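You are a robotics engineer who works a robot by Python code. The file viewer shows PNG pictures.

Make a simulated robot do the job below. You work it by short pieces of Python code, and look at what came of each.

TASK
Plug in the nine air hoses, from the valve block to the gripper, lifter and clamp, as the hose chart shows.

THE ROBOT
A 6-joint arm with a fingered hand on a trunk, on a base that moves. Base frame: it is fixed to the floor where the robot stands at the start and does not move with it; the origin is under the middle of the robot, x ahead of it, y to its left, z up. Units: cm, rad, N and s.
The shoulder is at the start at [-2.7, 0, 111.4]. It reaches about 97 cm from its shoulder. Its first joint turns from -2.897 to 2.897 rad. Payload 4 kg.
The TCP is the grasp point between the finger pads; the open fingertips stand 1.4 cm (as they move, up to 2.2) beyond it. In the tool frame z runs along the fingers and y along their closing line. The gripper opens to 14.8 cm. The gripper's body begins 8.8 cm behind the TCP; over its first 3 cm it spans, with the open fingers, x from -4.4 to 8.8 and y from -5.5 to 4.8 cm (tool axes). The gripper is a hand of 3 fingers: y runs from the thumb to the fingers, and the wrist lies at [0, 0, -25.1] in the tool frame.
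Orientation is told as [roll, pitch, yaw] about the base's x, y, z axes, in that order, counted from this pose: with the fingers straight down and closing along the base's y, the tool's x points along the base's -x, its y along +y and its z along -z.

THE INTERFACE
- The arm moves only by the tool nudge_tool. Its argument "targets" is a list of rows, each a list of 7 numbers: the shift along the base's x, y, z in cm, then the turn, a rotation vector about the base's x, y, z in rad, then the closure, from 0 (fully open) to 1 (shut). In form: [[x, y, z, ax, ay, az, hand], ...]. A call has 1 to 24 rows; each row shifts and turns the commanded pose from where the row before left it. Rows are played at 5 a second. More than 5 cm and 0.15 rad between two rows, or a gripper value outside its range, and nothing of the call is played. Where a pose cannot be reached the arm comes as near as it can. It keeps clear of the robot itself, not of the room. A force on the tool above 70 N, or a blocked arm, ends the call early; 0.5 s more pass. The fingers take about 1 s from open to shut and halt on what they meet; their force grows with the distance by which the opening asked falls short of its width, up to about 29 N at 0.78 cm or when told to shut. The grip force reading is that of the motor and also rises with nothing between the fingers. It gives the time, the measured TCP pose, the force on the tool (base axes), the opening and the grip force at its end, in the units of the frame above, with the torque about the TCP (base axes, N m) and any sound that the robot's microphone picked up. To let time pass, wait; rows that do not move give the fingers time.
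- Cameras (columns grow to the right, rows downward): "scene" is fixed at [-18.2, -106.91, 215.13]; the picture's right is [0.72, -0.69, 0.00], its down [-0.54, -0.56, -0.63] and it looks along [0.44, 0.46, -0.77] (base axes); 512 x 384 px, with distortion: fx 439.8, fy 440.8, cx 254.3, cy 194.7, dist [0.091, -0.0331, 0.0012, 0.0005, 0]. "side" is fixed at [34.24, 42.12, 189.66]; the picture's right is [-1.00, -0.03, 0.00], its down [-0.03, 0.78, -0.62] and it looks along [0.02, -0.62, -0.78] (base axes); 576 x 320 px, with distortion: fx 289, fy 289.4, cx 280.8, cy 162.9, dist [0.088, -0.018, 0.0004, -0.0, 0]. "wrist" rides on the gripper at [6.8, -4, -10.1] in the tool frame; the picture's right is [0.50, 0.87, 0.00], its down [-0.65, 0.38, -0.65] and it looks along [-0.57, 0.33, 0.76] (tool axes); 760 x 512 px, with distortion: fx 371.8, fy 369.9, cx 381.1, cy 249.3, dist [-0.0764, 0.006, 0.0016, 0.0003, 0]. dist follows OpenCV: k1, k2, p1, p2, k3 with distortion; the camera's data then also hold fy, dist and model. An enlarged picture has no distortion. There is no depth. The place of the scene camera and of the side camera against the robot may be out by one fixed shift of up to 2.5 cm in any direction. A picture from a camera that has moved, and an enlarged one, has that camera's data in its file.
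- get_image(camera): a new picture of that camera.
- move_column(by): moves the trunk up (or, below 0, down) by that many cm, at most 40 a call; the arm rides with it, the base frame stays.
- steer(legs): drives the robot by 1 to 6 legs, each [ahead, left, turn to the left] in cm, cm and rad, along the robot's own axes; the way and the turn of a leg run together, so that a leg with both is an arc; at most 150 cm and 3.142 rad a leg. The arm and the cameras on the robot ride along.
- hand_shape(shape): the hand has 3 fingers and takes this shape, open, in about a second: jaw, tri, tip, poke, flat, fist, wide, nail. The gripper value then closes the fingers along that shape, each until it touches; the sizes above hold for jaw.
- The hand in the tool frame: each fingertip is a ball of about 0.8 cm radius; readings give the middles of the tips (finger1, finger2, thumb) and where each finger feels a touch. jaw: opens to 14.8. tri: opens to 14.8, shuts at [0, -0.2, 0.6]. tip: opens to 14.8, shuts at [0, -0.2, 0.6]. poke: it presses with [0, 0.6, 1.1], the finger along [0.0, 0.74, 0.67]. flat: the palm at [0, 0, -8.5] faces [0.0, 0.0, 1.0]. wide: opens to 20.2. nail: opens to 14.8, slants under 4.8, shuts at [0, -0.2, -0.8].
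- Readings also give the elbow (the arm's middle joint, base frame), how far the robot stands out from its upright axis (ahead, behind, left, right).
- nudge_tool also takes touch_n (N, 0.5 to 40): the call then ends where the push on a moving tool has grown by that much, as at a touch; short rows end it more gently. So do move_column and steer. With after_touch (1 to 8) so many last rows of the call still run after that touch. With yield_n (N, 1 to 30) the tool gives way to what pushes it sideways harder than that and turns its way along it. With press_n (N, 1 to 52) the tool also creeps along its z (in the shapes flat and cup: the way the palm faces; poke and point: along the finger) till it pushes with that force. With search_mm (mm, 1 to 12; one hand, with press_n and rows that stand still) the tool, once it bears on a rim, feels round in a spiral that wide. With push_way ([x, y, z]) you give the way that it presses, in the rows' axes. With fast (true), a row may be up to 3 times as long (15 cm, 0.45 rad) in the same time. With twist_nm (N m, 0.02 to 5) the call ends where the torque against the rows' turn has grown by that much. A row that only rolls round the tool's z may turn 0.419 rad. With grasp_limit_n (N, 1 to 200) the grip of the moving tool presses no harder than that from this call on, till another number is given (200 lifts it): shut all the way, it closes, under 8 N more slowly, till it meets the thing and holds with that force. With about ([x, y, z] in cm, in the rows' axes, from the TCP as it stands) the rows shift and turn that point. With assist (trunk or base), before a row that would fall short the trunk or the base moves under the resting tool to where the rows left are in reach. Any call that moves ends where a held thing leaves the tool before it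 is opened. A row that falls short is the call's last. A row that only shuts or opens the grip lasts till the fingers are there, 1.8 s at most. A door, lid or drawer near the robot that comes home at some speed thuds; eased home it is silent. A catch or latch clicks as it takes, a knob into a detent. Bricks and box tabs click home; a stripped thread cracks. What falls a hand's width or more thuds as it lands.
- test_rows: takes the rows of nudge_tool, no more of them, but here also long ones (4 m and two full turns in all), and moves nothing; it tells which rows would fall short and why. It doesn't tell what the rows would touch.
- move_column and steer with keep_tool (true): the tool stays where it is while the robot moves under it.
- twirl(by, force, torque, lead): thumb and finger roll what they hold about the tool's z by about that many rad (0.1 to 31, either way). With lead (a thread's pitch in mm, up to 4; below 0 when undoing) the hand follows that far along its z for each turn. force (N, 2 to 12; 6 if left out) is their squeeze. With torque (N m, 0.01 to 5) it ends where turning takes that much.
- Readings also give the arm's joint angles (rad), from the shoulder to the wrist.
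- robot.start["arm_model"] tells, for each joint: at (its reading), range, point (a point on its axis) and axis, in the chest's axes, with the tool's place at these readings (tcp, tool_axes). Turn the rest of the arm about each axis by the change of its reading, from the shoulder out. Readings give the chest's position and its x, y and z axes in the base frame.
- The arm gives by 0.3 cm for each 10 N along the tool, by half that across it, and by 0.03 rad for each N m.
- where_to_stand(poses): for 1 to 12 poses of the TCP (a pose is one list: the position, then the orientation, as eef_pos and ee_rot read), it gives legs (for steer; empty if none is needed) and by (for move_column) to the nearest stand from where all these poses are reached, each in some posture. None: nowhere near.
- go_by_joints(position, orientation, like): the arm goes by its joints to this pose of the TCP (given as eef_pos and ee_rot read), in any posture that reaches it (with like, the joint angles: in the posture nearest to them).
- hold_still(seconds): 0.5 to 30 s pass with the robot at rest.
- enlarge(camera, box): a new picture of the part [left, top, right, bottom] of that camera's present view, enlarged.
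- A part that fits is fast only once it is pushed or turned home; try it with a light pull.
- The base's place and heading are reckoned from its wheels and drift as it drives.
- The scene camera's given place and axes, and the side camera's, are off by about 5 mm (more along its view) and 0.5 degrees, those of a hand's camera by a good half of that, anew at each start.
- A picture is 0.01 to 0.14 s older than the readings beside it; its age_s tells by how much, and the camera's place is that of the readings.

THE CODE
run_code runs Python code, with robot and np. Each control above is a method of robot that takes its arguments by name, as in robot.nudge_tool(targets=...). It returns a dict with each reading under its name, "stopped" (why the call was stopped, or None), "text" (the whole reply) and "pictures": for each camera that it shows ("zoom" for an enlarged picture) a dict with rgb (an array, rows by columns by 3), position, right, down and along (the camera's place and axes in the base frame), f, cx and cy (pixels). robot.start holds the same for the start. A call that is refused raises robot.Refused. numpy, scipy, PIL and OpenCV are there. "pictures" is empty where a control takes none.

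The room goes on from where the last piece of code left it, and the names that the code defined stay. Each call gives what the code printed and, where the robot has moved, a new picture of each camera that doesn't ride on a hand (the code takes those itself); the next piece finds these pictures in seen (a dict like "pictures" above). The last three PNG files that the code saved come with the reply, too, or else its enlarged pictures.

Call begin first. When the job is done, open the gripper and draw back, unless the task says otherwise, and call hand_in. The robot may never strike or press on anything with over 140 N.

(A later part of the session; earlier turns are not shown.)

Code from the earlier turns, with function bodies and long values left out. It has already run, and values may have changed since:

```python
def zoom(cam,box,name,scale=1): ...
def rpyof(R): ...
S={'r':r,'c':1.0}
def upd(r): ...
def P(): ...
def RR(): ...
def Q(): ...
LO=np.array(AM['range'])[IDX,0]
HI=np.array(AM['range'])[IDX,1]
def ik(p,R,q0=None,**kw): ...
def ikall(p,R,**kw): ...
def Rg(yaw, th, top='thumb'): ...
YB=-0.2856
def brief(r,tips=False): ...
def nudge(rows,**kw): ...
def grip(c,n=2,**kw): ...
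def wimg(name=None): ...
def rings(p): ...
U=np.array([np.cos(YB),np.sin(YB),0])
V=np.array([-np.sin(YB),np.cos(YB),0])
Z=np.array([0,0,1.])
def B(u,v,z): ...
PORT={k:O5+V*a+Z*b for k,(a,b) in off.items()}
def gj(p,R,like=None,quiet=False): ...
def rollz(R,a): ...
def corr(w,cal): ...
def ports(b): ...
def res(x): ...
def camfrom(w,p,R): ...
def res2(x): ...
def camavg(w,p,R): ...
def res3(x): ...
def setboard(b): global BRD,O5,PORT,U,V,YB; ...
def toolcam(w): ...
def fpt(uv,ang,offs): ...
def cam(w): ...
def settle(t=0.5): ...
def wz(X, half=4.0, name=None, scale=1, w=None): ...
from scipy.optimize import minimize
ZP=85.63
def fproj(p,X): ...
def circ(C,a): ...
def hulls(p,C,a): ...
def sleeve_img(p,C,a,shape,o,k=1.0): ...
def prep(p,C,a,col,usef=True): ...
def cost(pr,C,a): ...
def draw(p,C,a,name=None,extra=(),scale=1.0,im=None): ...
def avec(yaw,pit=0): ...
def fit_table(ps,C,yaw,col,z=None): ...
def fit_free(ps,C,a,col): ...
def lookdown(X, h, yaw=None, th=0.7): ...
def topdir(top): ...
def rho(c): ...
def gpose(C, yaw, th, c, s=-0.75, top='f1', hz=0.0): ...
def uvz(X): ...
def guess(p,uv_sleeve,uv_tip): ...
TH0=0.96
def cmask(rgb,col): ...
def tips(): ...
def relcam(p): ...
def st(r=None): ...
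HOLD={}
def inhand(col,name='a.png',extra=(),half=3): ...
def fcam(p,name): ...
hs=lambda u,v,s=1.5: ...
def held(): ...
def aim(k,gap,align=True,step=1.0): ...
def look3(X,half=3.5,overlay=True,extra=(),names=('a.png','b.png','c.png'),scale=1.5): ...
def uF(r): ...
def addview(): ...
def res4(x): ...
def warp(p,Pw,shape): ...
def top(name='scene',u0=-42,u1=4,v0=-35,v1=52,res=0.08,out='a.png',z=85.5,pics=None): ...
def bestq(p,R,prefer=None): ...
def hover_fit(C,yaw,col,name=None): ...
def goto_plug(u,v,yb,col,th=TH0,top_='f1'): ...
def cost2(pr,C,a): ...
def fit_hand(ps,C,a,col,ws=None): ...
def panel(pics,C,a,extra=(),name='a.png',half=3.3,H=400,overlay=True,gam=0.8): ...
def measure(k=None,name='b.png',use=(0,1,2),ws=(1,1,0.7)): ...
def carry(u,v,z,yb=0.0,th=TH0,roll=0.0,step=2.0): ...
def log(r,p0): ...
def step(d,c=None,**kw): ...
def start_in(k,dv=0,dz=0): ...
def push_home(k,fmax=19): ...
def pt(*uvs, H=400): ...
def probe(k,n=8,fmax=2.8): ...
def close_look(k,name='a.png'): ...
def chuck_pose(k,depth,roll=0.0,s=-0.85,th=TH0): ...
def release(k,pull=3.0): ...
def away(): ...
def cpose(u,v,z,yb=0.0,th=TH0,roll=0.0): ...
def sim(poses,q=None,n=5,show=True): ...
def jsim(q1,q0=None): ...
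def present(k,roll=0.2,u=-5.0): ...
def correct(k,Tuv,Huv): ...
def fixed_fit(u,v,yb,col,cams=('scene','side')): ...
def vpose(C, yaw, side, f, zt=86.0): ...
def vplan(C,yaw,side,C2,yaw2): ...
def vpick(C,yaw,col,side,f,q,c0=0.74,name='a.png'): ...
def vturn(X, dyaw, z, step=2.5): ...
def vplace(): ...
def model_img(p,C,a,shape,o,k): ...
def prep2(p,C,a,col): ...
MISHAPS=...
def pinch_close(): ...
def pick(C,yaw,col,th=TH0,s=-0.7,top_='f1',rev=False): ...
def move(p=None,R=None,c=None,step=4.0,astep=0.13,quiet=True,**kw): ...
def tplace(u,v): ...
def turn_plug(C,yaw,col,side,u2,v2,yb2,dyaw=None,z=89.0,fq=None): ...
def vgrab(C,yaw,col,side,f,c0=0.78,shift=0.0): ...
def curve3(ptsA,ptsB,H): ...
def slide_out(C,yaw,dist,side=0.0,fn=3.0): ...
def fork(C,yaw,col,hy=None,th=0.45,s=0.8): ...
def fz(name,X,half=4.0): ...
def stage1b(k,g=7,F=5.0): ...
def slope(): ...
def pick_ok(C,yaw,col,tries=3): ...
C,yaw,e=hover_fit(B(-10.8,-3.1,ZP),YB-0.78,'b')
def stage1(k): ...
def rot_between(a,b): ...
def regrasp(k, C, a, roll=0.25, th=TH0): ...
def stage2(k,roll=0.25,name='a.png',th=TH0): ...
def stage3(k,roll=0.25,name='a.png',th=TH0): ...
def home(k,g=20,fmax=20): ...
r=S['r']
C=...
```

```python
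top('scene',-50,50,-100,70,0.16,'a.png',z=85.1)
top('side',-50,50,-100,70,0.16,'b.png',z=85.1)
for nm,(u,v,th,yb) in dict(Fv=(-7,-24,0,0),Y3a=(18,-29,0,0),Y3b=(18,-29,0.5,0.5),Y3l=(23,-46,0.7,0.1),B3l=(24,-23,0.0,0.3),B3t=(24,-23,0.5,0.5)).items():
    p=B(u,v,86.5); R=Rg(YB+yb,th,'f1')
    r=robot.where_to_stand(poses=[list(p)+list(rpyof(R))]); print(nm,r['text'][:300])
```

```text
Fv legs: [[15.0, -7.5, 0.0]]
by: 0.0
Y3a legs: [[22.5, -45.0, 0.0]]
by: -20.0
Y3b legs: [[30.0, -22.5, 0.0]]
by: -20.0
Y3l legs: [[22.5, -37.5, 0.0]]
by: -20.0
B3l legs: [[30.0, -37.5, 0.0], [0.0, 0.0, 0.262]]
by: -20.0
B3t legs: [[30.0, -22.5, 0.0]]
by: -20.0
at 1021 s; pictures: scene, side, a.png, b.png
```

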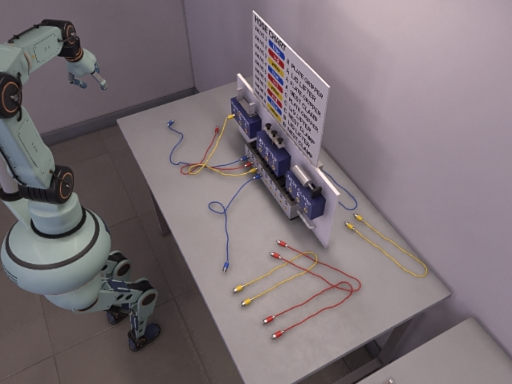

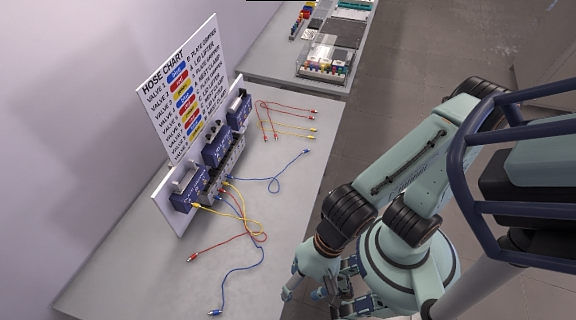

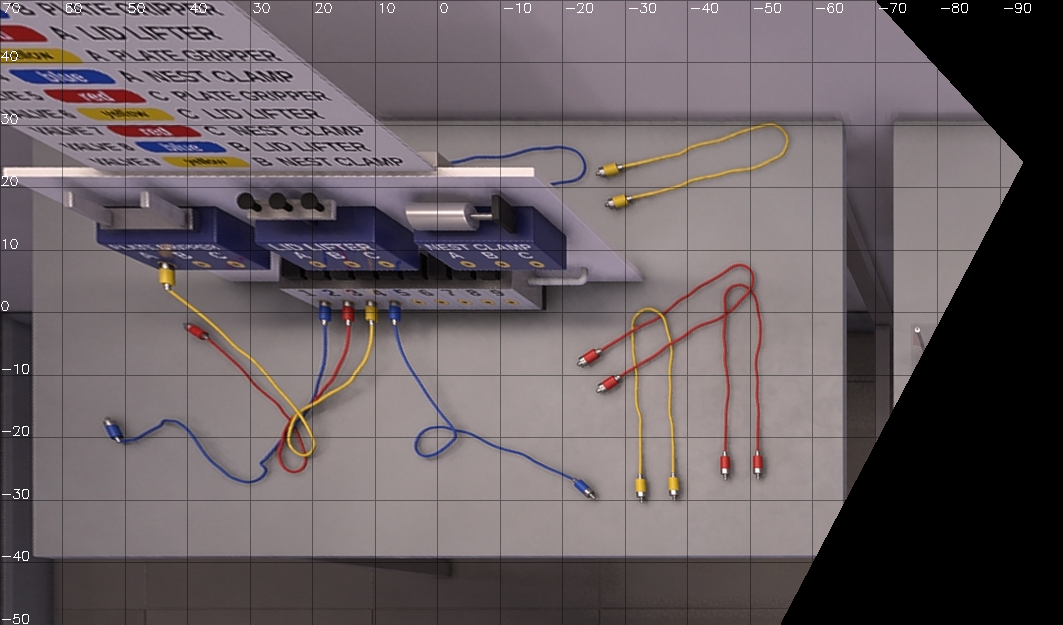

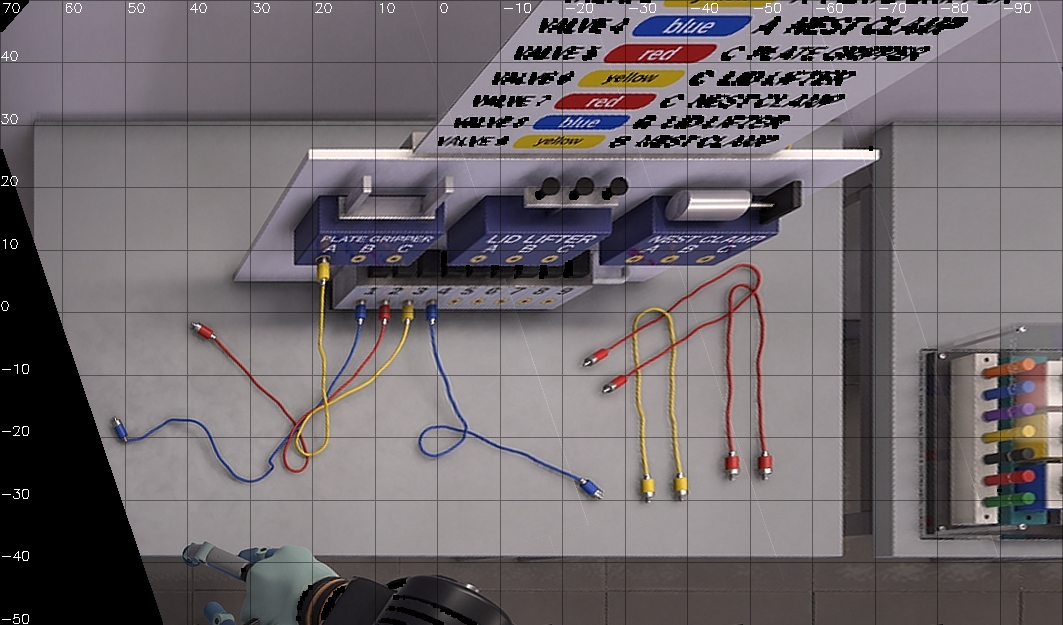

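```python
def goto_rev(u,v,yb,col,th=TH0):
    C=B(u,v,ZP); yaw=YB+yb; ya=yaw+np.pi; p,R=gpose(C,ya,th,0.74); q=bestq(p,R); print('q',q)
    ph=p+Z*8-avec(ya)*3; qh,e=ik(ph,R,q); grip(0.6,1); gj(ph,R,like=qh,quiet=True)
    move(p+Z*4.5-avec(ya)*3,R,c=0.55)
    C,yaw,e=hover_fit(C,yaw,col,'a.png'); return C,yaw
C,yaw=fixed_fit(-7.2,-24,2.1,'r')
gj(B(-25,0,112),Rg(YB-0.6,0.7,'f1'),quiet=True); print(Q())
u,v,_=uvz(C); C,yaw=goto_rev(u,v,yaw-YB,'r'); print(Q())
```

```text
Traceback (most recent call last):
  File "code112", line 6, in <module>
    C,yaw=fixed_fit(-7.2,-24,2.1,'r')
          ~~~~~~~~~^^^^^^^^^^^^^^^^^^
  File "code52", line 3, in fixed_fit
    C=B(u,v,ZP); pics=[fz(c,C,5) for c in cams]; C,yaw,e=fit_table(pics,C,YB+yb,col); print('fixed fit',uvz(C),'yaw_b %.2f err %.2f'%(yaw-YB,e)); return C,yaw
                                                         ~~~~~~~~~^^^^^^^^^^^^^^^^^^
  File "code17", line 73, in fit_table
    s=nm(lambda x:sum(cost(pr,np.array([x[0],x[1],z]),avec(x[2])) for pr in prs),x,[.3,.3,.2]); x=s.x
TypeError: 'str' object is not callable
at 1021 s; pictures: 1270_zoom.png, 1271_zoom.png
```

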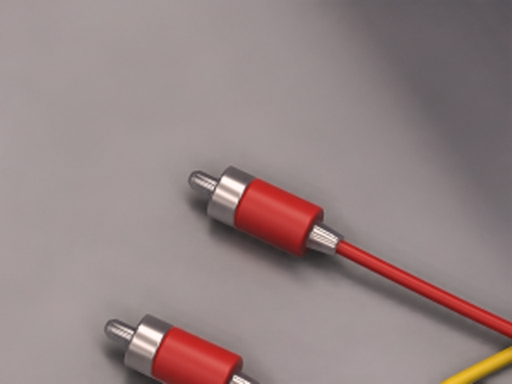

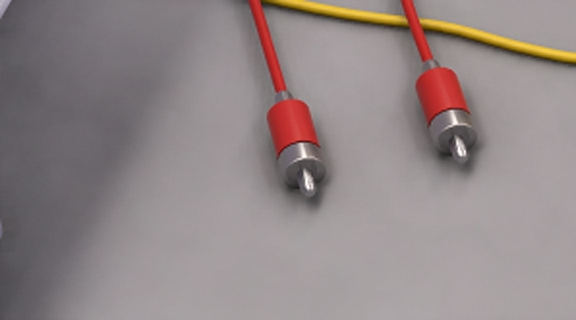

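```python
def nm(f,x0,st,it=600):
    x0=np.array(x0,float); sim=np.vstack([x0,x0+np.diag(st)])
    return minimize(f,x0,method='Nelder-Mead',options=dict(initial_simplex=sim,xatol=2e-3,fatol=1e-4,maxfev=it))
import types
FUNCS={k_:v_ for k_,v_ in globals().items() if isinstance(v_,types.FunctionType)}
print(sorted(FUNCS))
C,yaw=fixed_fit(-7.2,-24,2.1,'r')
gj(B(-25,0,112),Rg(YB-0.6,0.7,'f1'),quiet=True); print(Q())
u,v,_=uvz(C); C,yaw=goto_rev(u,v,yaw-YB,'r'); print(Q())
```

```text
['B', 'P', 'Q', 'RR', 'Rg', 'Rof', '_move', '_prep2', 'addview', 'aim', 'avec', 'away', 'bestq', 'brief', 'cam', 'camavg', 'camfrom', 'carry', 'chuck_pose', 'circ', 'close_look', 'cmask', 'corr', 'correct', 'cost', 'cost2', 'cpose', 'curve3', 'draw', 'f', 'fcam', 'fit_free', 'fit_hand', 'fit_table', 'fixed_fit', 'fk', 'fork', 'fproj', 'fpt', 'fz', 'gj', 'goto_plug', 'goto_rev', 'gpose', 'grip', 'guess', 'h', 'held', 'home', 'hover_fit', 'hs', 'hulls', 'ik', 'ikall', 'inhand', 'jsim', 'least_squares', 'log', 'look3', 'lookdown', 'measure', 'minimize', 'model_img', 'move', 'nm', 'nudge', 'onz', 'ortho', 'panel', 'pick', 'pick_ok', 'pinch_close', 'ports', 'prep', 'prep2', 'present', 'probe', 'proj', 'pt', 'push_home', 'ray', 'regrasp', 'relcam', 'release', 'res', 'res2', 'res3', 'res4', 'rho', 'rings', 'rollz', 'rot_between', 'rows_to', 'rpyof', 'rs', 'save', 'setboard', 'settle', 'sim', 'sleeve_img', 'slide_out', 'slope', 'st', 'stage1', 'stage1b', 'stage2', 'stage3', 'start_in', 'step', 'tips', 'toolcam', 'top', 'topdir', 'tplace', 'tri', 'turn_plug', 'uF', 'upd', 'uvz', 'vgrab', 'vpick', 'vplace', 'vplan', 'vpose', 'vturn', 'warp', 'wimg', 'wz', 'zoom']
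fixed fit [ -7.283 -24.613  85.63 ] yaw_b 2.11 err 0.17
[ 0.508 -0.211  0.     2.302 -0.63   0.333  1.997]
q [ 0.674  0.87   0.     1.616  1.081 -0.53   0.52 ]
plug uvz [ -7.276 -24.742  85.63 ] yaw_b 2.13 err 0.024
[ 0.646  0.735  0.     1.733  1.141 -0.539  0.468]
at 1028 s; pictures: scene, side, a.png
```

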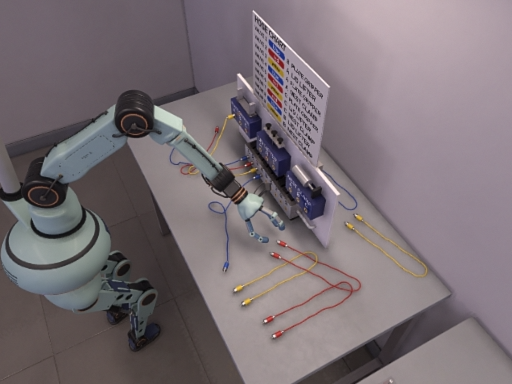

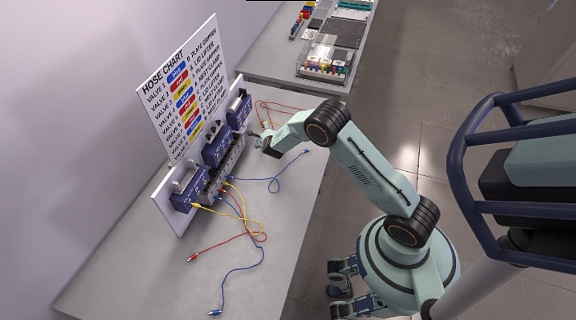

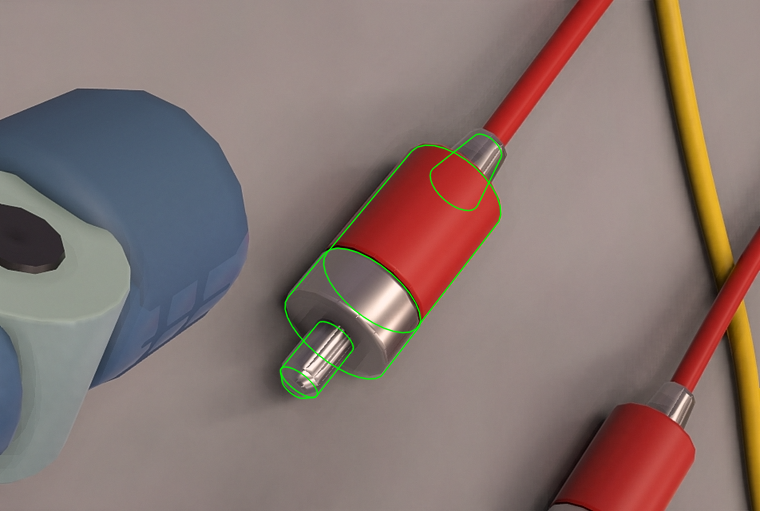

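```python
res_=pick(C,yaw,'r',rev=True); print(slope(),S['r']['finger_force'])
if res_ is not None and S['r']['finger_force']>2:
    X=B(-14,-9,0); p=X-RR()@HOLD['C']; p[2]=HOLD['z']+1.5
    q,w=sim([(p,RR())])
    if w<0.01:
        C,yaw=tplace(-14,-9); C,yaw,e=hover_fit(C,yaw,'r','c.png')
        move(P()+Z*10,step=3)
top('scene',-42,12,-62,30,0.1,'a.png')
```

```text
plug uvz [ -7.355 -24.898  85.63 ] yaw_b 2.13 err 0.028
touch at tips z [88.491 85.861 85.961] [None, None, [-0.53, -2.35, 1.51]]
pos=[44.32, -54.53, 86.85] F=[0.67, 1.77, 5.21] w=1.77 gf=4.2 tips=[[0.94, 0.49, 0.22], [-1.26, 0.83, 0.52], [-0.05, -1.48, 0.46]] touch=[None, [-0.95, 0.23, 0.56], [-0.38, -1.43, 1.12]]
[87.595 86.002 85.94 ]
pos=[44.25, -54.57, 88.37] F=[0.32, -0.01, -0.25] w=1.57 gf=2.6 tips=[[1.08, 0.49, 0.44], [-1.05, 0.78, 0.51], [-0.05, -1.56, 0.53]] touch=[None, [-0.97, 0.21, 0.57], [-0.26, -1.08, 0.64]]
12 2.6
[ 0.407  0.675  0.     2.035  1.107 -0.752  0.745] 0.000
pos=[42.6, -37.41, 86.92] F=[0.0, 0.4, 1.3] w=1.56 gf=2.5 tips=[[1.08, 0.49, 0.44], [-1.18, 0.86, 0.54], [-0.05, -1.56, 0.53]] touch=[None, [-0.99, 0.19, 0.65], [-0.32, -1.15, 0.76]] STOP stopped in row 9: the force on the tool changed by as much as was aske
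plug uvz [-13.812  -9.07   85.63 ] yaw_b 2.10 err 0.028
at 1051 s; pictures: scene, side, c.png, a.png
```

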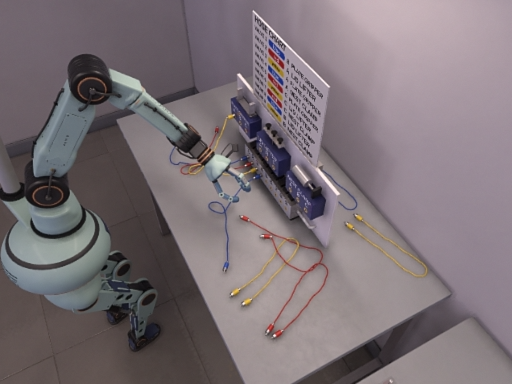

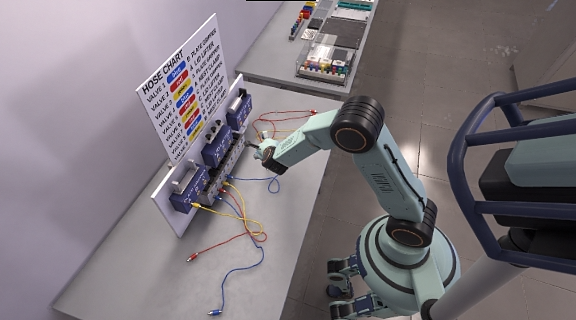

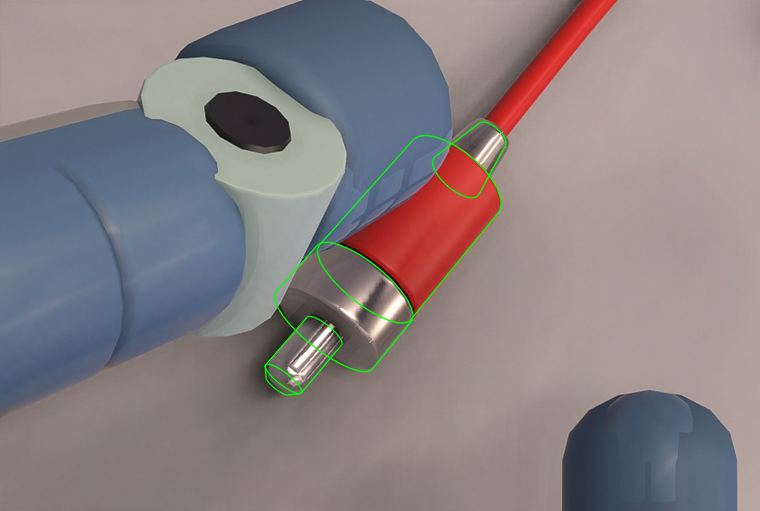

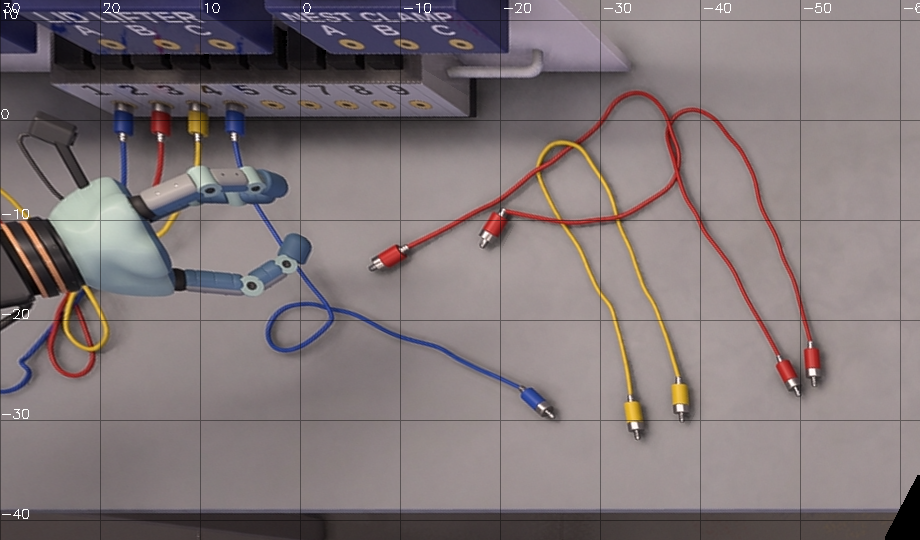

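```python
res_=turn_plug(C,yaw,'r',1,-13.0,-7.0,0.9)
if res_ is not None:
    C,yaw=res_; move(P()+Z*8,step=3)
    u,v,_=uvz(C); yb=yaw-YB
    gj(B(u-6,v-4,108),Rg(YB+yb,0.7,'f1'),quiet=True)
    C,yaw=goto_plug(u,v,yb,'r'); draw(relcam(wz(C,6)),C,avec(yaw),'a.png'); print(Q())
```

```text
plan (np.float64(1.0078032691122603), 'thumb', array([ 0.705,  0.684,  0.   ,  1.406,  0.114,  0.945, -1.008]), np.float64(0.2237326020083782))
plug uvz [-13.696  -9.203  85.63 ] yaw_b 2.11 err 0.014
touch [86.002 86.038 86.11 ] [[2.39, 1.11, 1.5], None, None]
pos=[43.37, -38.05, 86.61] F=[-0.11, -0.24, 2.65] w=1.91 gf=4.5 tips=[[1.53, 0.92, 0.65], [-1.27, 0.89, 0.47], [0.02, -1.73, 0.62]] touch=[[1.29, 0.55, 0.71], [-1.3, 0.12, 0.6], [-0.02, -1.25, 0.87]]
pos=[43.31, -37.76, 88.82] F=[-0.32, -0.07, -0.59] w=1.98 gf=4.2 tips=[[1.53, 0.92, 0.65], [-1.43, 0.94, 0.51], [0.02, -1.73, 0.62]] touch=[[1.2, 0.53, 0.73], [-1.39, 0.13, 0.58], [-0.03, -1.12, 0.65]]
pos=[44.59, -36.97, 88.96] F=[0.7, -0.1, -0.3] w=1.98 gf=4.5 tips=[[1.46, 0.87, 0.56], [-1.43, 0.94, 0.51], [0.02, -1.73, 0.62]] touch=[[1.17, 0.45, 0.74], [-1.29, 0.28, 0.64], [0.01, -1.08, 0.63]]
down -0.1700000000000017
plug uvz [-13.256  -7.102  85.63 ] yaw_b 1.61 err 0.013
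q [ 0.929  1.325  0.     0.628  0.807  1.803 -1.339]
plug uvz [-13.293  -7.153  85.63 ] yaw_b 1.61 err 0.090
[ 0.969  1.354  0.     0.433  0.833  1.939 -1.241]
at 1080 s; pictures: scene, side, c.png, a.png
```

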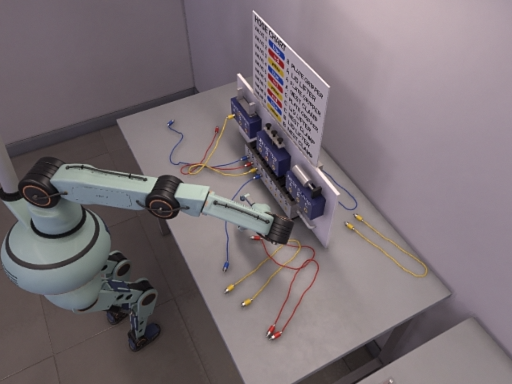

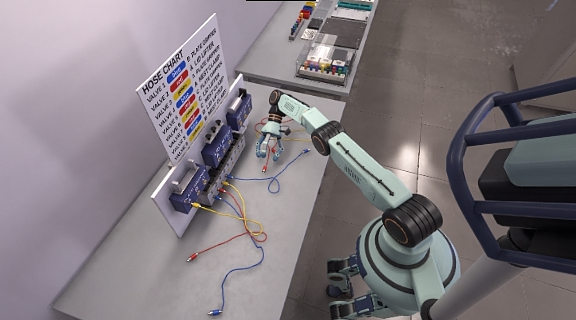

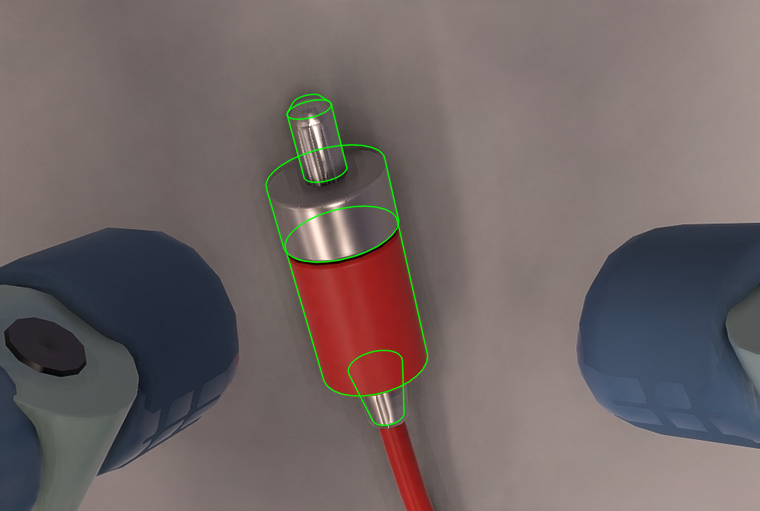

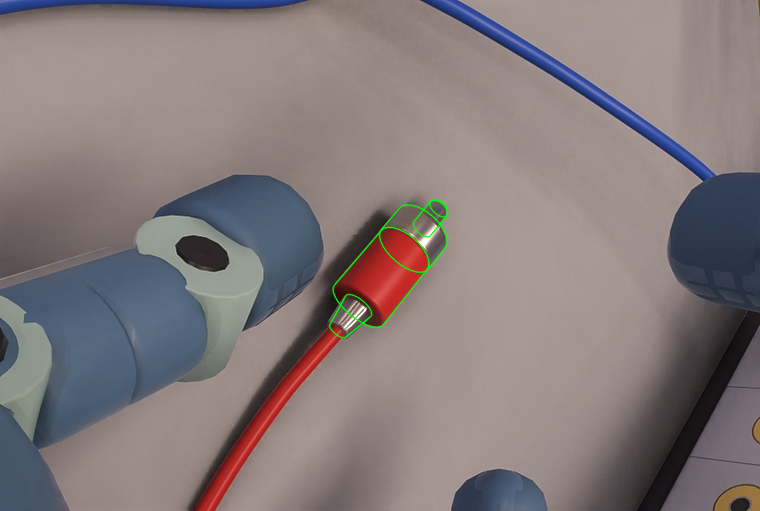

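```python
ok=pick_ok(C,yaw,'r')
if ok:
    poses=[cpose(-12,-4,90,0.8),cpose(-8,0,89.5,0,roll=0.2),cpose(-3,0,89.1,0,roll=0.2)]
    q,w=sim(poses)
    if w<0.01:
        carry(-12,-4,90,0.8); carry(-8,0,89.5,0,roll=0.2); st(); present('V5',roll=0.2)
```

```text
plug uvz [-13.232  -7.239  85.63 ] yaw_b 1.62 err 0.089
touch at tips z [88.562 85.982 85.987] [None, None, [-0.54, -2.16, 1.49]]
pos=[43.77, -37.05, 86.86] F=[-1.38, -1.06, 4.67] w=1.84 gf=4.7 tips=[[0.9, 0.56, 0.35], [-1.24, 0.91, 0.49], [-0.05, -1.5, 0.58]] touch=[None, [-1.02, 0.34, 0.52], [-0.44, -1.28, 1.01]]
[87.528 86.078 85.872]
pos=[43.78, -36.97, 88.54] F=[0.0, -0.13, -0.43] w=1.73 gf=5.0 tips=[[0.9, 0.56, 0.35], [-1.22, 0.83, 0.35], [-0.05, -1.64, 0.65]] touch=[None, [-1.04, 0.21, 0.52], [-0.2, -1.08, 0.52]]
slope 0
[ 0.961  0.797  0.     1.685  1.362  1.11  -1.429] 0.000
[ 0.698  0.639  0.     2.072  2.391  0.77  -1.504] 0.000
[ 0.657  0.702  0.     1.907  2.364  0.683 -1.42 ] 0.000
pos=[50.37, -30.97, 90.51] F=[0.1, -0.4, -0.3] w=1.63 gf=4.5 tips=[[0.79, 0.51, 0.32], [-1.24, 0.7, 0.43], [-0.05, -1.64, 0.65]] touch=[None, [-1.05, 0.28, 0.52], [-0.24, -1.12, 0.63]]
hand [-0.425 -0.272  1.188] [0.612 0.294 0.734] yaw_b 0.018 pitch 0.142 err [0.029, 0.049, 0.101] tip-port [-2.41   0.214  0.541]
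pos=[55.42, -32.63, 90.46] F=[0.35, -0.08, 0.01] w=1.63 gf=4.6 tips=[[0.79, 0.51, 0.32], [-1.24, 0.7, 0.43], [-0.05, -1.64, 0.65]] touch=[None, [-1.0, 0.09, 0.52], [-0.35, -1.09, 0.65]]
[ 0.637  0.667  0.     1.838  2.14   0.485 -1.148]
hand [-0.456 -0.37   1.185] [0.621 0.303 0.723] yaw_b -0.005 pitch 0.015 err [0.04, 0.064, 0.1] tip-port [-0.513  0.023  0.165]
at 1101 s; pictures: scene, side, b.png, a.png
```

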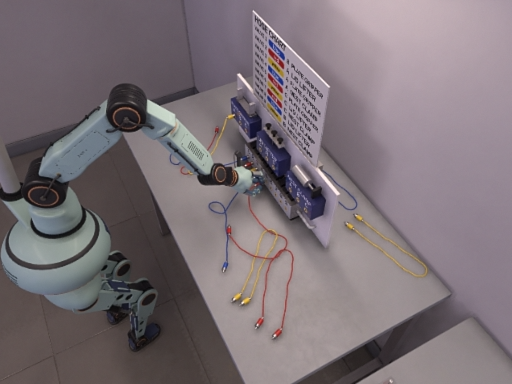

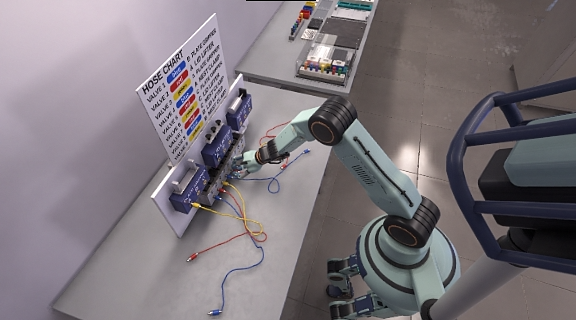

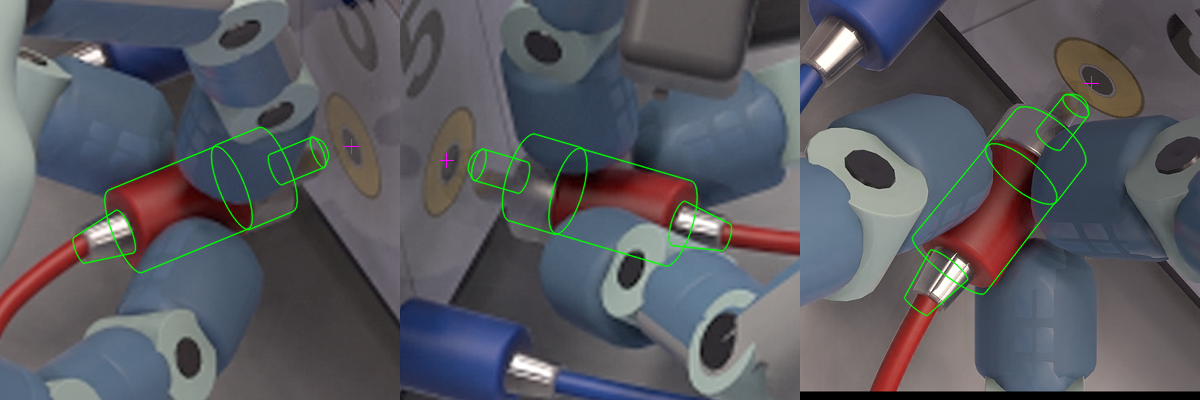

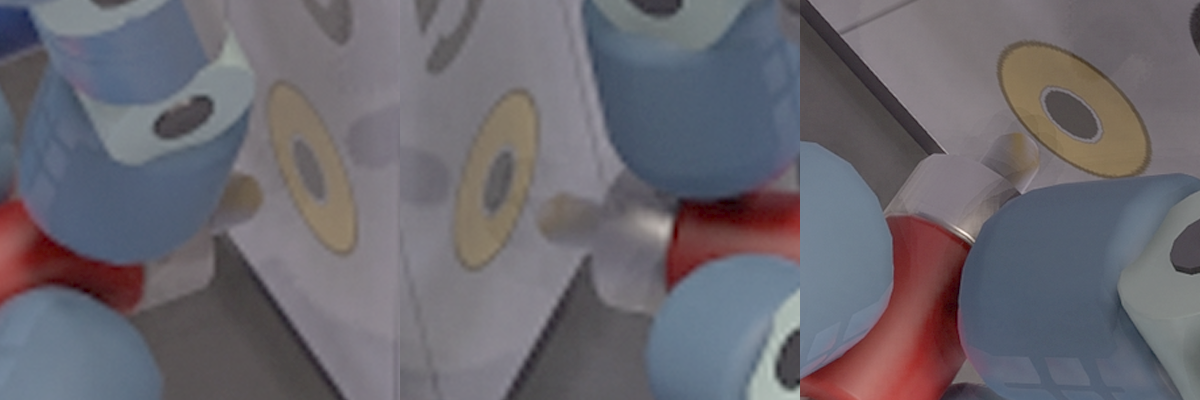

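```python
correct('V5',[(258,192),(542,214)],[(313,168),(498,181)]); ok=stage1('V5'); print(ok)
if ok: print(stage2('V5',roll=0.25))
print(Q())
```

```text
tip-hole [-0.537  0.124 -0.183] [0.04, 0.04] [0.06, 0.06] hole-port [ 0.002 -0.001 -0.049] fit [-0.513  0.023  0.165]
 d [ 0.391 -0.154 -0.04 ] F [-2.7 -0.1  0.2] gf 4.5 w 1.64 -TT  
hand [-0.366 -0.383  1.134] [0.655 0.278 0.702] yaw_b 0.028 pitch 0.049 err [0.052, 0.057, 0.052] tip-port [ 0.139 -0.09   0.33 ]
 d [ 0.4   -0.151 -0.04 ] F [-2.6  0.  -0.3] gf 6.7 w 1.64 -TT  
 d [ 0.4   -0.151 -0.04 ] F [-2.6 -0.1  0.4] gf 6.9 w 1.63 -TT  
 d [ 0.678 -0.172 -0.15 ] F [-5.   0.4  0.6] gf 6.8 w 1.63 -TT  
hand [-0.345 -0.416  0.944] [0.657 0.263 0.707] yaw_b 0.046 pitch 0.043 err [0.042, 0.067, 0.076] tip-port [ 0.286 -0.046  0.341]
True
 d [ 0.658 -0.21  -0.12 ] F [-3.5  0.6 -0.1] gf 7.0 w 1.63 -TT  
loose [ 0.151 -0.002 -0.039] yaw_b 0.262 pitch 0.456 [0.012, 0.051, 0.055]
check
False
[ 0.639  0.677  0.     1.81   2.112  0.476 -1.117]
at 1110 s; pictures: scene, side, b.png, a.png
```

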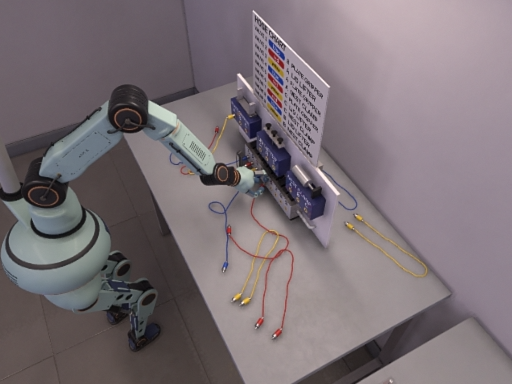

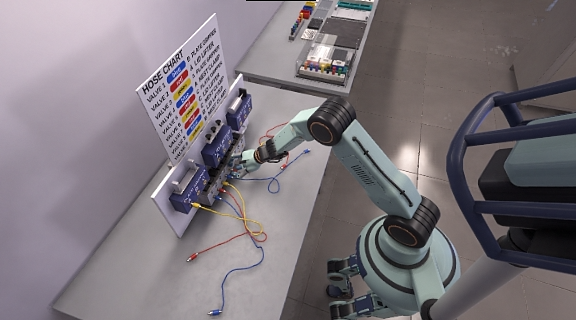

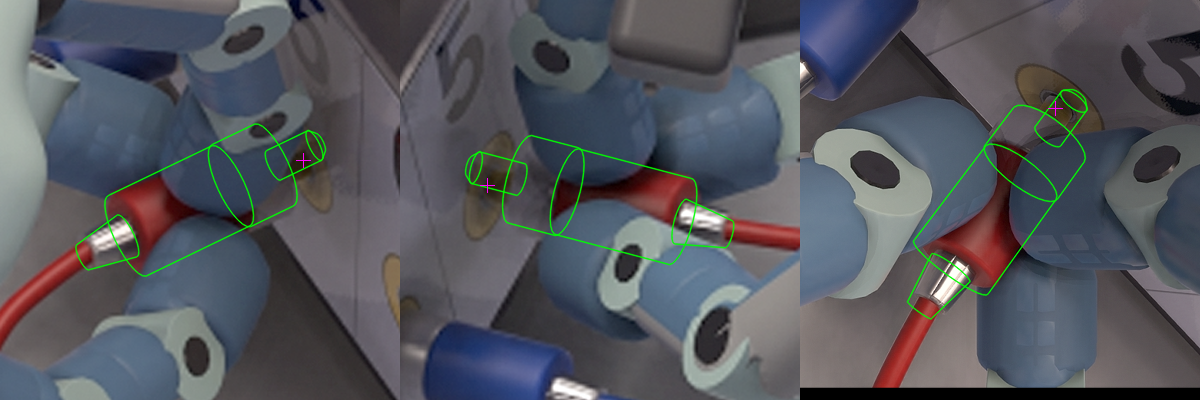

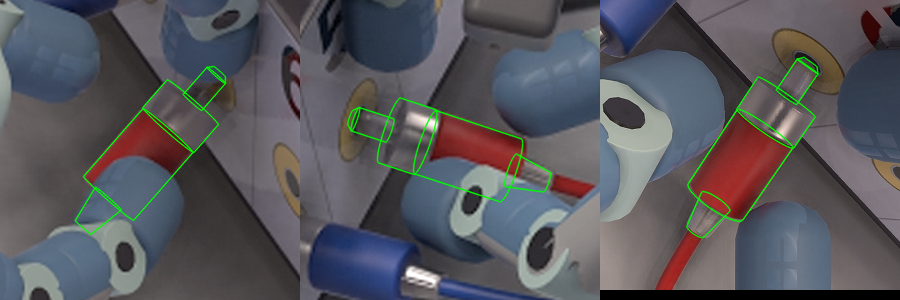

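```python
def look_loose(k,name='a.png',a0=None):
    a0=avec(YB,0.1) if a0 is None else a0
    Cs=PORT[k]+U*0.25-a0*2.31; pics=[fz('scene',Cs,4.2),fz('side',Cs,4.2),relcam(wz(Cs,3.2))]; HOLD['pics']=pics
    C,a,e=fit_hand(pics,Cs,a0,HOLD['col'],[1,1,.7]); d=uvz(C+a*2.31)-uvz(PORT[k])
    print('loose',d,'yaw_b %.3f pitch %.3f'%(np.arctan2(a@V,a@U),np.arcsin(a[2])),e); panel(pics,C,a,name=name,H=300)
    return C,a,d
C,a,d=look_loose('V5',a0=avec(YB+0.25,0.45))
if d[0]>0.05 and np.hypot(d[1],d[2])<0.3 and a@U>0.8:
    ok=regrasp('V5',C,a,0.25,TH0); print(ok); st(); print(Q())
    HOLD['C']=RR().T@(PORT['V5']-U*2.1-P()); HOLD['a']=RR().T@U; close_look('V5','c.png')
```

```text
loose [ 0.146 -0.018 -0.021] yaw_b 0.258 pitch 0.462 [0.012, 0.048, 0.055]
pos=[55.41, -33.01, 88.47] F=[-0.12, 0.03, 0.18] w=0.02 gf=6.2 tips=[[0.69, 0.45, 0.76], [-0.67, 0.51, 0.86], [-0.05, -0.53, 0.85]] touch=None
levelled [-0.147  0.697 -0.27 ]
True
pos=[55.67, -32.68, 89.6] F=[0.06, 0.71, -0.27] w=0.02 gf=5.7 tips=[[0.6, 0.37, 0.68], [-0.68, 0.4, 0.8], [0.02, -0.68, 0.7]] touch=None
[ 0.665  0.731  0.     1.874  2.318  0.707 -1.346]
Traceback (most recent call last):
  File "code37", line 48, in measure
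    C,a,e=fit_hand([pics[i] for i in use],C,a,HOLD['col'],[ws[i] for i in use])
          ~~~~~~~~^^^^^^^^^^^^^^^^^^^^^^^^^^^^^^^^^^^^^^^^^^^^^^^^^^^^^^^^^^^^^
  File "code37", line 32, in fit_hand
    prs=[prep2(p,x[:3],avec(*x[3:]),col) for p in ps]
         ~~~~~^^^^^^^^^^^^^^^^^^^^^^^^^^
  File "code55", line 21, in prep2
    pr=_prep2(p,C,a,col)
  File "code37", line 24, in prep2
    m=cv2.warpAffine(cv2.GaussianBlur(m,(0,0),.5/k),Mx,sz); wt=cv2.warpAffine(wt,Mx,sz)
                     ~~~~~~~~~~~~~~~~^^^^^^^^^^^^^^
cv2.error: OpenCV(4.12.0) /io/opencv/modules/imgproc/src/smooth.dispatch.cpp:618: error: (-215:Assertion failed) !_src.empty() in function 'GaussianBlur'
at 1121 s; pictures: scene, side, a.png
```

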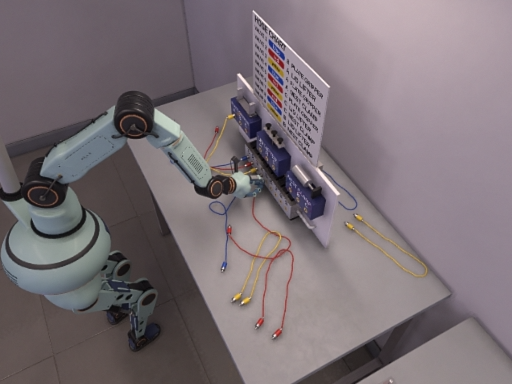

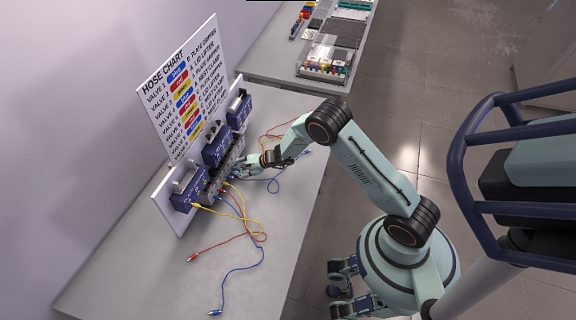

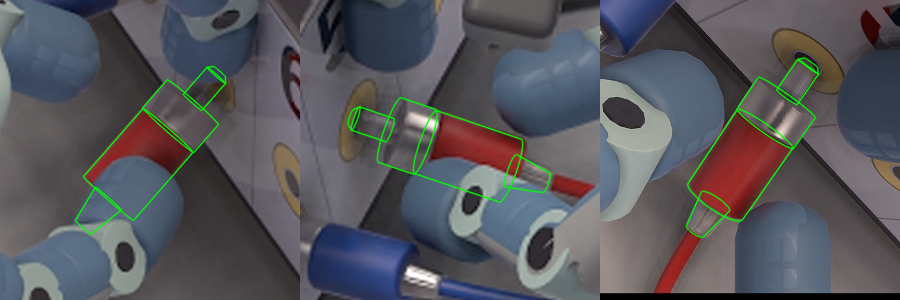

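```python
MISHAPS.append('red plug (V5 hose) slid out of hole V5 during the regrasp and fell ~3 cm on the table')
X=PORT['V5']-U*2-Z*2
HOLD['pics']=[fz('scene',X,6),fz('side',X,6),relcam(wz(X,5))]; panel(HOLD['pics'],X,U,name='b.png',half=5,overlay=False,gam=0.7)
move(P()-U*3+Z*2,c=0.85,step=1); move(P()-U*3+Z*6,c=0.62,step=2); settle()
HOLD['pics']=[fz('scene',X,8),fz('side',X,8),relcam(wz(X,7))]; panel(HOLD['pics'],X,U,name='a.png',half=7,overlay=False,gam=0.7)
```

```text
at 1128 s; pictures: scene, side, b.png, a.png
```

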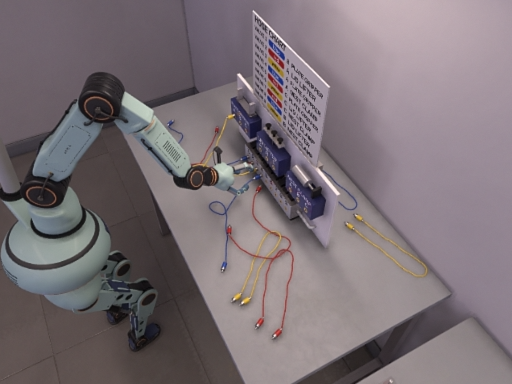

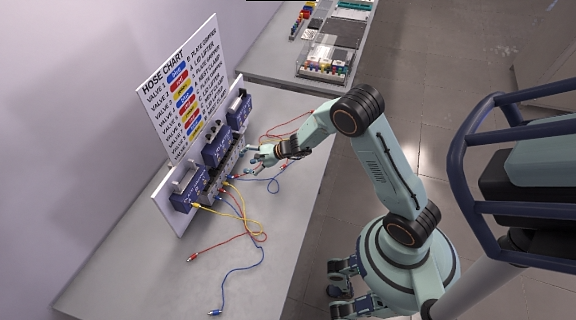

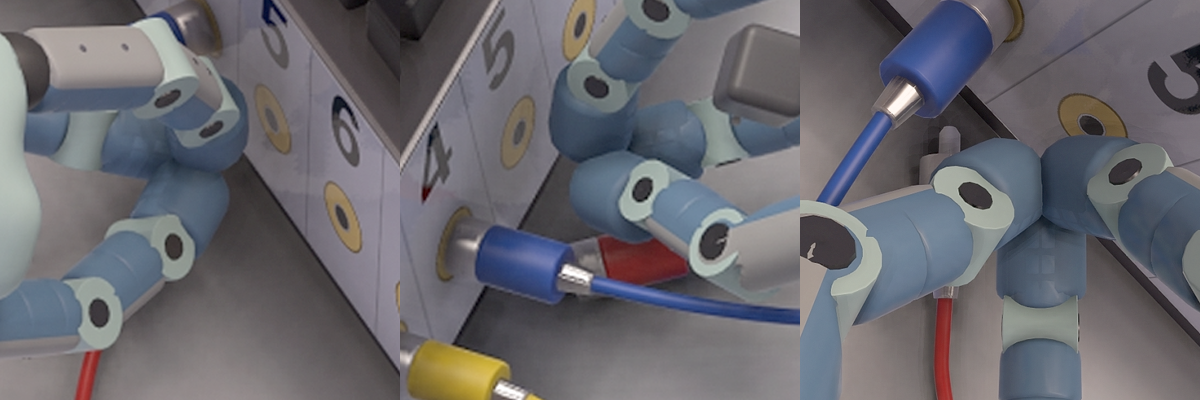

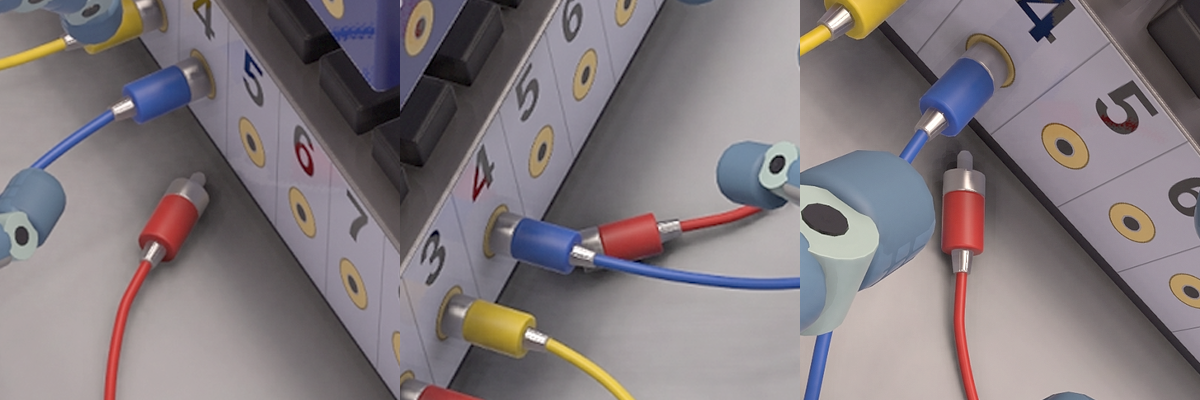

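```python
print(LO,HI)
C,yaw=fixed_fit(-2.9,0.3,0.7,'r')
C,yaw,e=hover_fit(C,yaw,'r','a.png')
p,R=gpose(C,yaw,TH0,0.74); q,w=sim([(p+Z*4.5-avec(yaw)*3,R),(p,R)]); print(bestq(p,R))
for c in (0.55,0.68,0.76,0.84,0.91,0.935): print(c,rho(c))
```

```text
[-2.862 -1.466  0.035 -2.862 -2.007 -3.002] [2.862 2.059 2.566 2.862 2.007 3.002]
fixed fit [-2.765  0.625 85.63 ] yaw_b 0.68 err 0.17
plug uvz [-2.57   0.434 85.63 ] yaw_b 0.64 err 0.027
[ 0.831  0.791  0.     1.644  1.544  0.948 -1.331] 0.000
[ 0.774  0.899  0.     1.566  1.611  0.912 -1.369] 0.000
[ 0.773  0.899  0.     1.566 -1.531 -0.911  1.773]
0.55 4.085999999999999
0.68 3.1136
0.76 2.5152
0.84 1.9168000000000003
0.91 1.3931999999999998
0.935 1.2061999999999995
at 1128 s; pictures: scene, side, a.png
```

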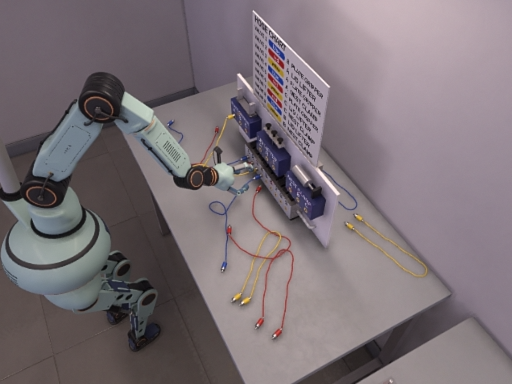

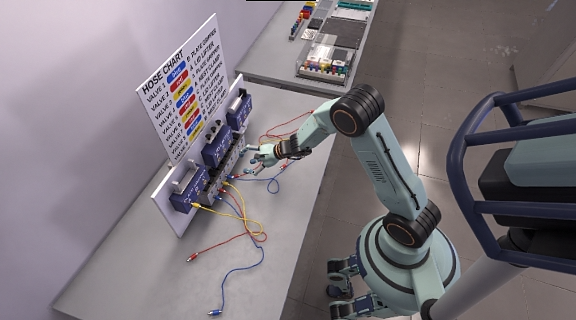

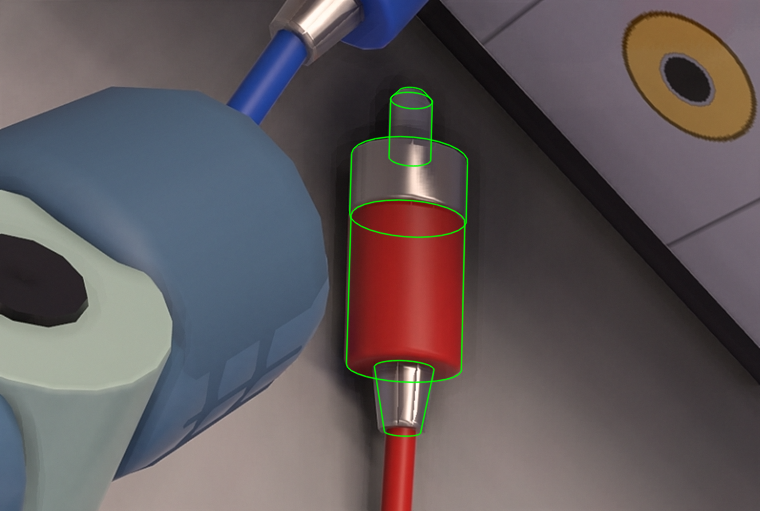

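```python
p,R=gpose(C,yaw,TH0,0.74); move(p+Z*6-avec(yaw)*3,R,c=0.65,step=2)
ok=pick_ok(C,yaw,'r')
if ok:
    poses=[cpose(-5,0,88.5,0.4),cpose(-5,0,93,0.2),cpose(-5,3,94,0),cpose(-5,0,93,0),cpose(-3,0,89.1,0,roll=0.2)]
    q,w=sim(poses)
    if w<0.01:
        carry(-5,0,88.5,0.4); carry(-5.5,0,93.5,0.1); carry(-5.5,4,94,0); carry(-5.5,0,93.5,0,roll=0.1); st(); present('V5',roll=0.2); print(slope())
```

```text
plug uvz [-2.536  0.537 85.63 ] yaw_b 0.64 err 0.040
touch at tips z [88.438 85.79  85.784] [None, [-2.66, 0.84, 1.15], [-0.48, -2.31, 1.49]]
pos=[55.69, -32.04, 86.81] F=[-0.35, 1.15, 4.47] w=1.72 gf=4.9 tips=[[0.89, 0.49, 0.35], [-1.12, 0.95, 0.53], [-0.01, -1.33, 0.47]] touch=[None, [-0.98, 0.42, 0.5], [-0.41, -1.08, 1.02]]
[87.447 86.09  85.998]
pos=[55.81, -32.1, 88.47] F=[0.22, 0.04, -0.34] w=1.44 gf=2.7 tips=[[1.04, 0.53, 0.37], [-1.2, 0.87, 0.59], [-0.01, -1.55, 0.6]] touch=[None, [-1.06, 0.34, 0.6], [-0.3, -1.03, 0.64]]
slope 7
[ 0.756  0.744  0.     1.838  1.934  0.805 -1.521] 0.000
[ 0.7    0.595  0.     1.961  2.178  0.678 -1.546] 0.000
[ 0.553  0.519  0.     2.06   2.661  0.572 -1.767] 0.000
[ 0.616  0.56   0.     2.028  2.57   0.596 -1.723] 0.000
[ 0.657  0.702  0.     1.907  2.364  0.683 -1.42 ] 0.000
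pos=[52.9, -31.59, 94.78] F=[-0.1, 1.0, -0.2] w=1.43 gf=3.1 tips=[[1.04, 0.53, 0.37], [-1.2, 0.87, 0.59], [-0.01, -1.55, 0.6]] touch=[None, [-1.04, 0.24, 0.62], [-0.27, -0.98, 0.8]]
hand [-0.324 -0.245  1.07 ] [0.663 0.268 0.699] yaw_b 0.063 pitch 0.195 err [0.036, 0.038, 0.066] tip-port [-2.526 -0.012  0.575]
pos=[55.25, -32.59, 90.16] F=[0.22, 0.02, -0.04] w=1.43 gf=2.9 tips=[[1.04, 0.53, 0.37], [-1.2, 0.87, 0.59], [-0.01, -1.55, 0.6]] touch=[None, [-0.98, 0.31, 0.59], [-0.43, -1.0, 0.69]]
[ 0.62   0.656  0.     1.817  2.066  0.401 -1.031]
hand [-0.357 -0.234  1.146] [0.656 0.256 0.71 ] yaw_b 0.012 pitch -0.016 err [0.05, 0.047, 0.063] tip-port [-0.669 -0.065 -0.113]
8
at 1151 s; pictures: scene, side, b.png, a.png
```

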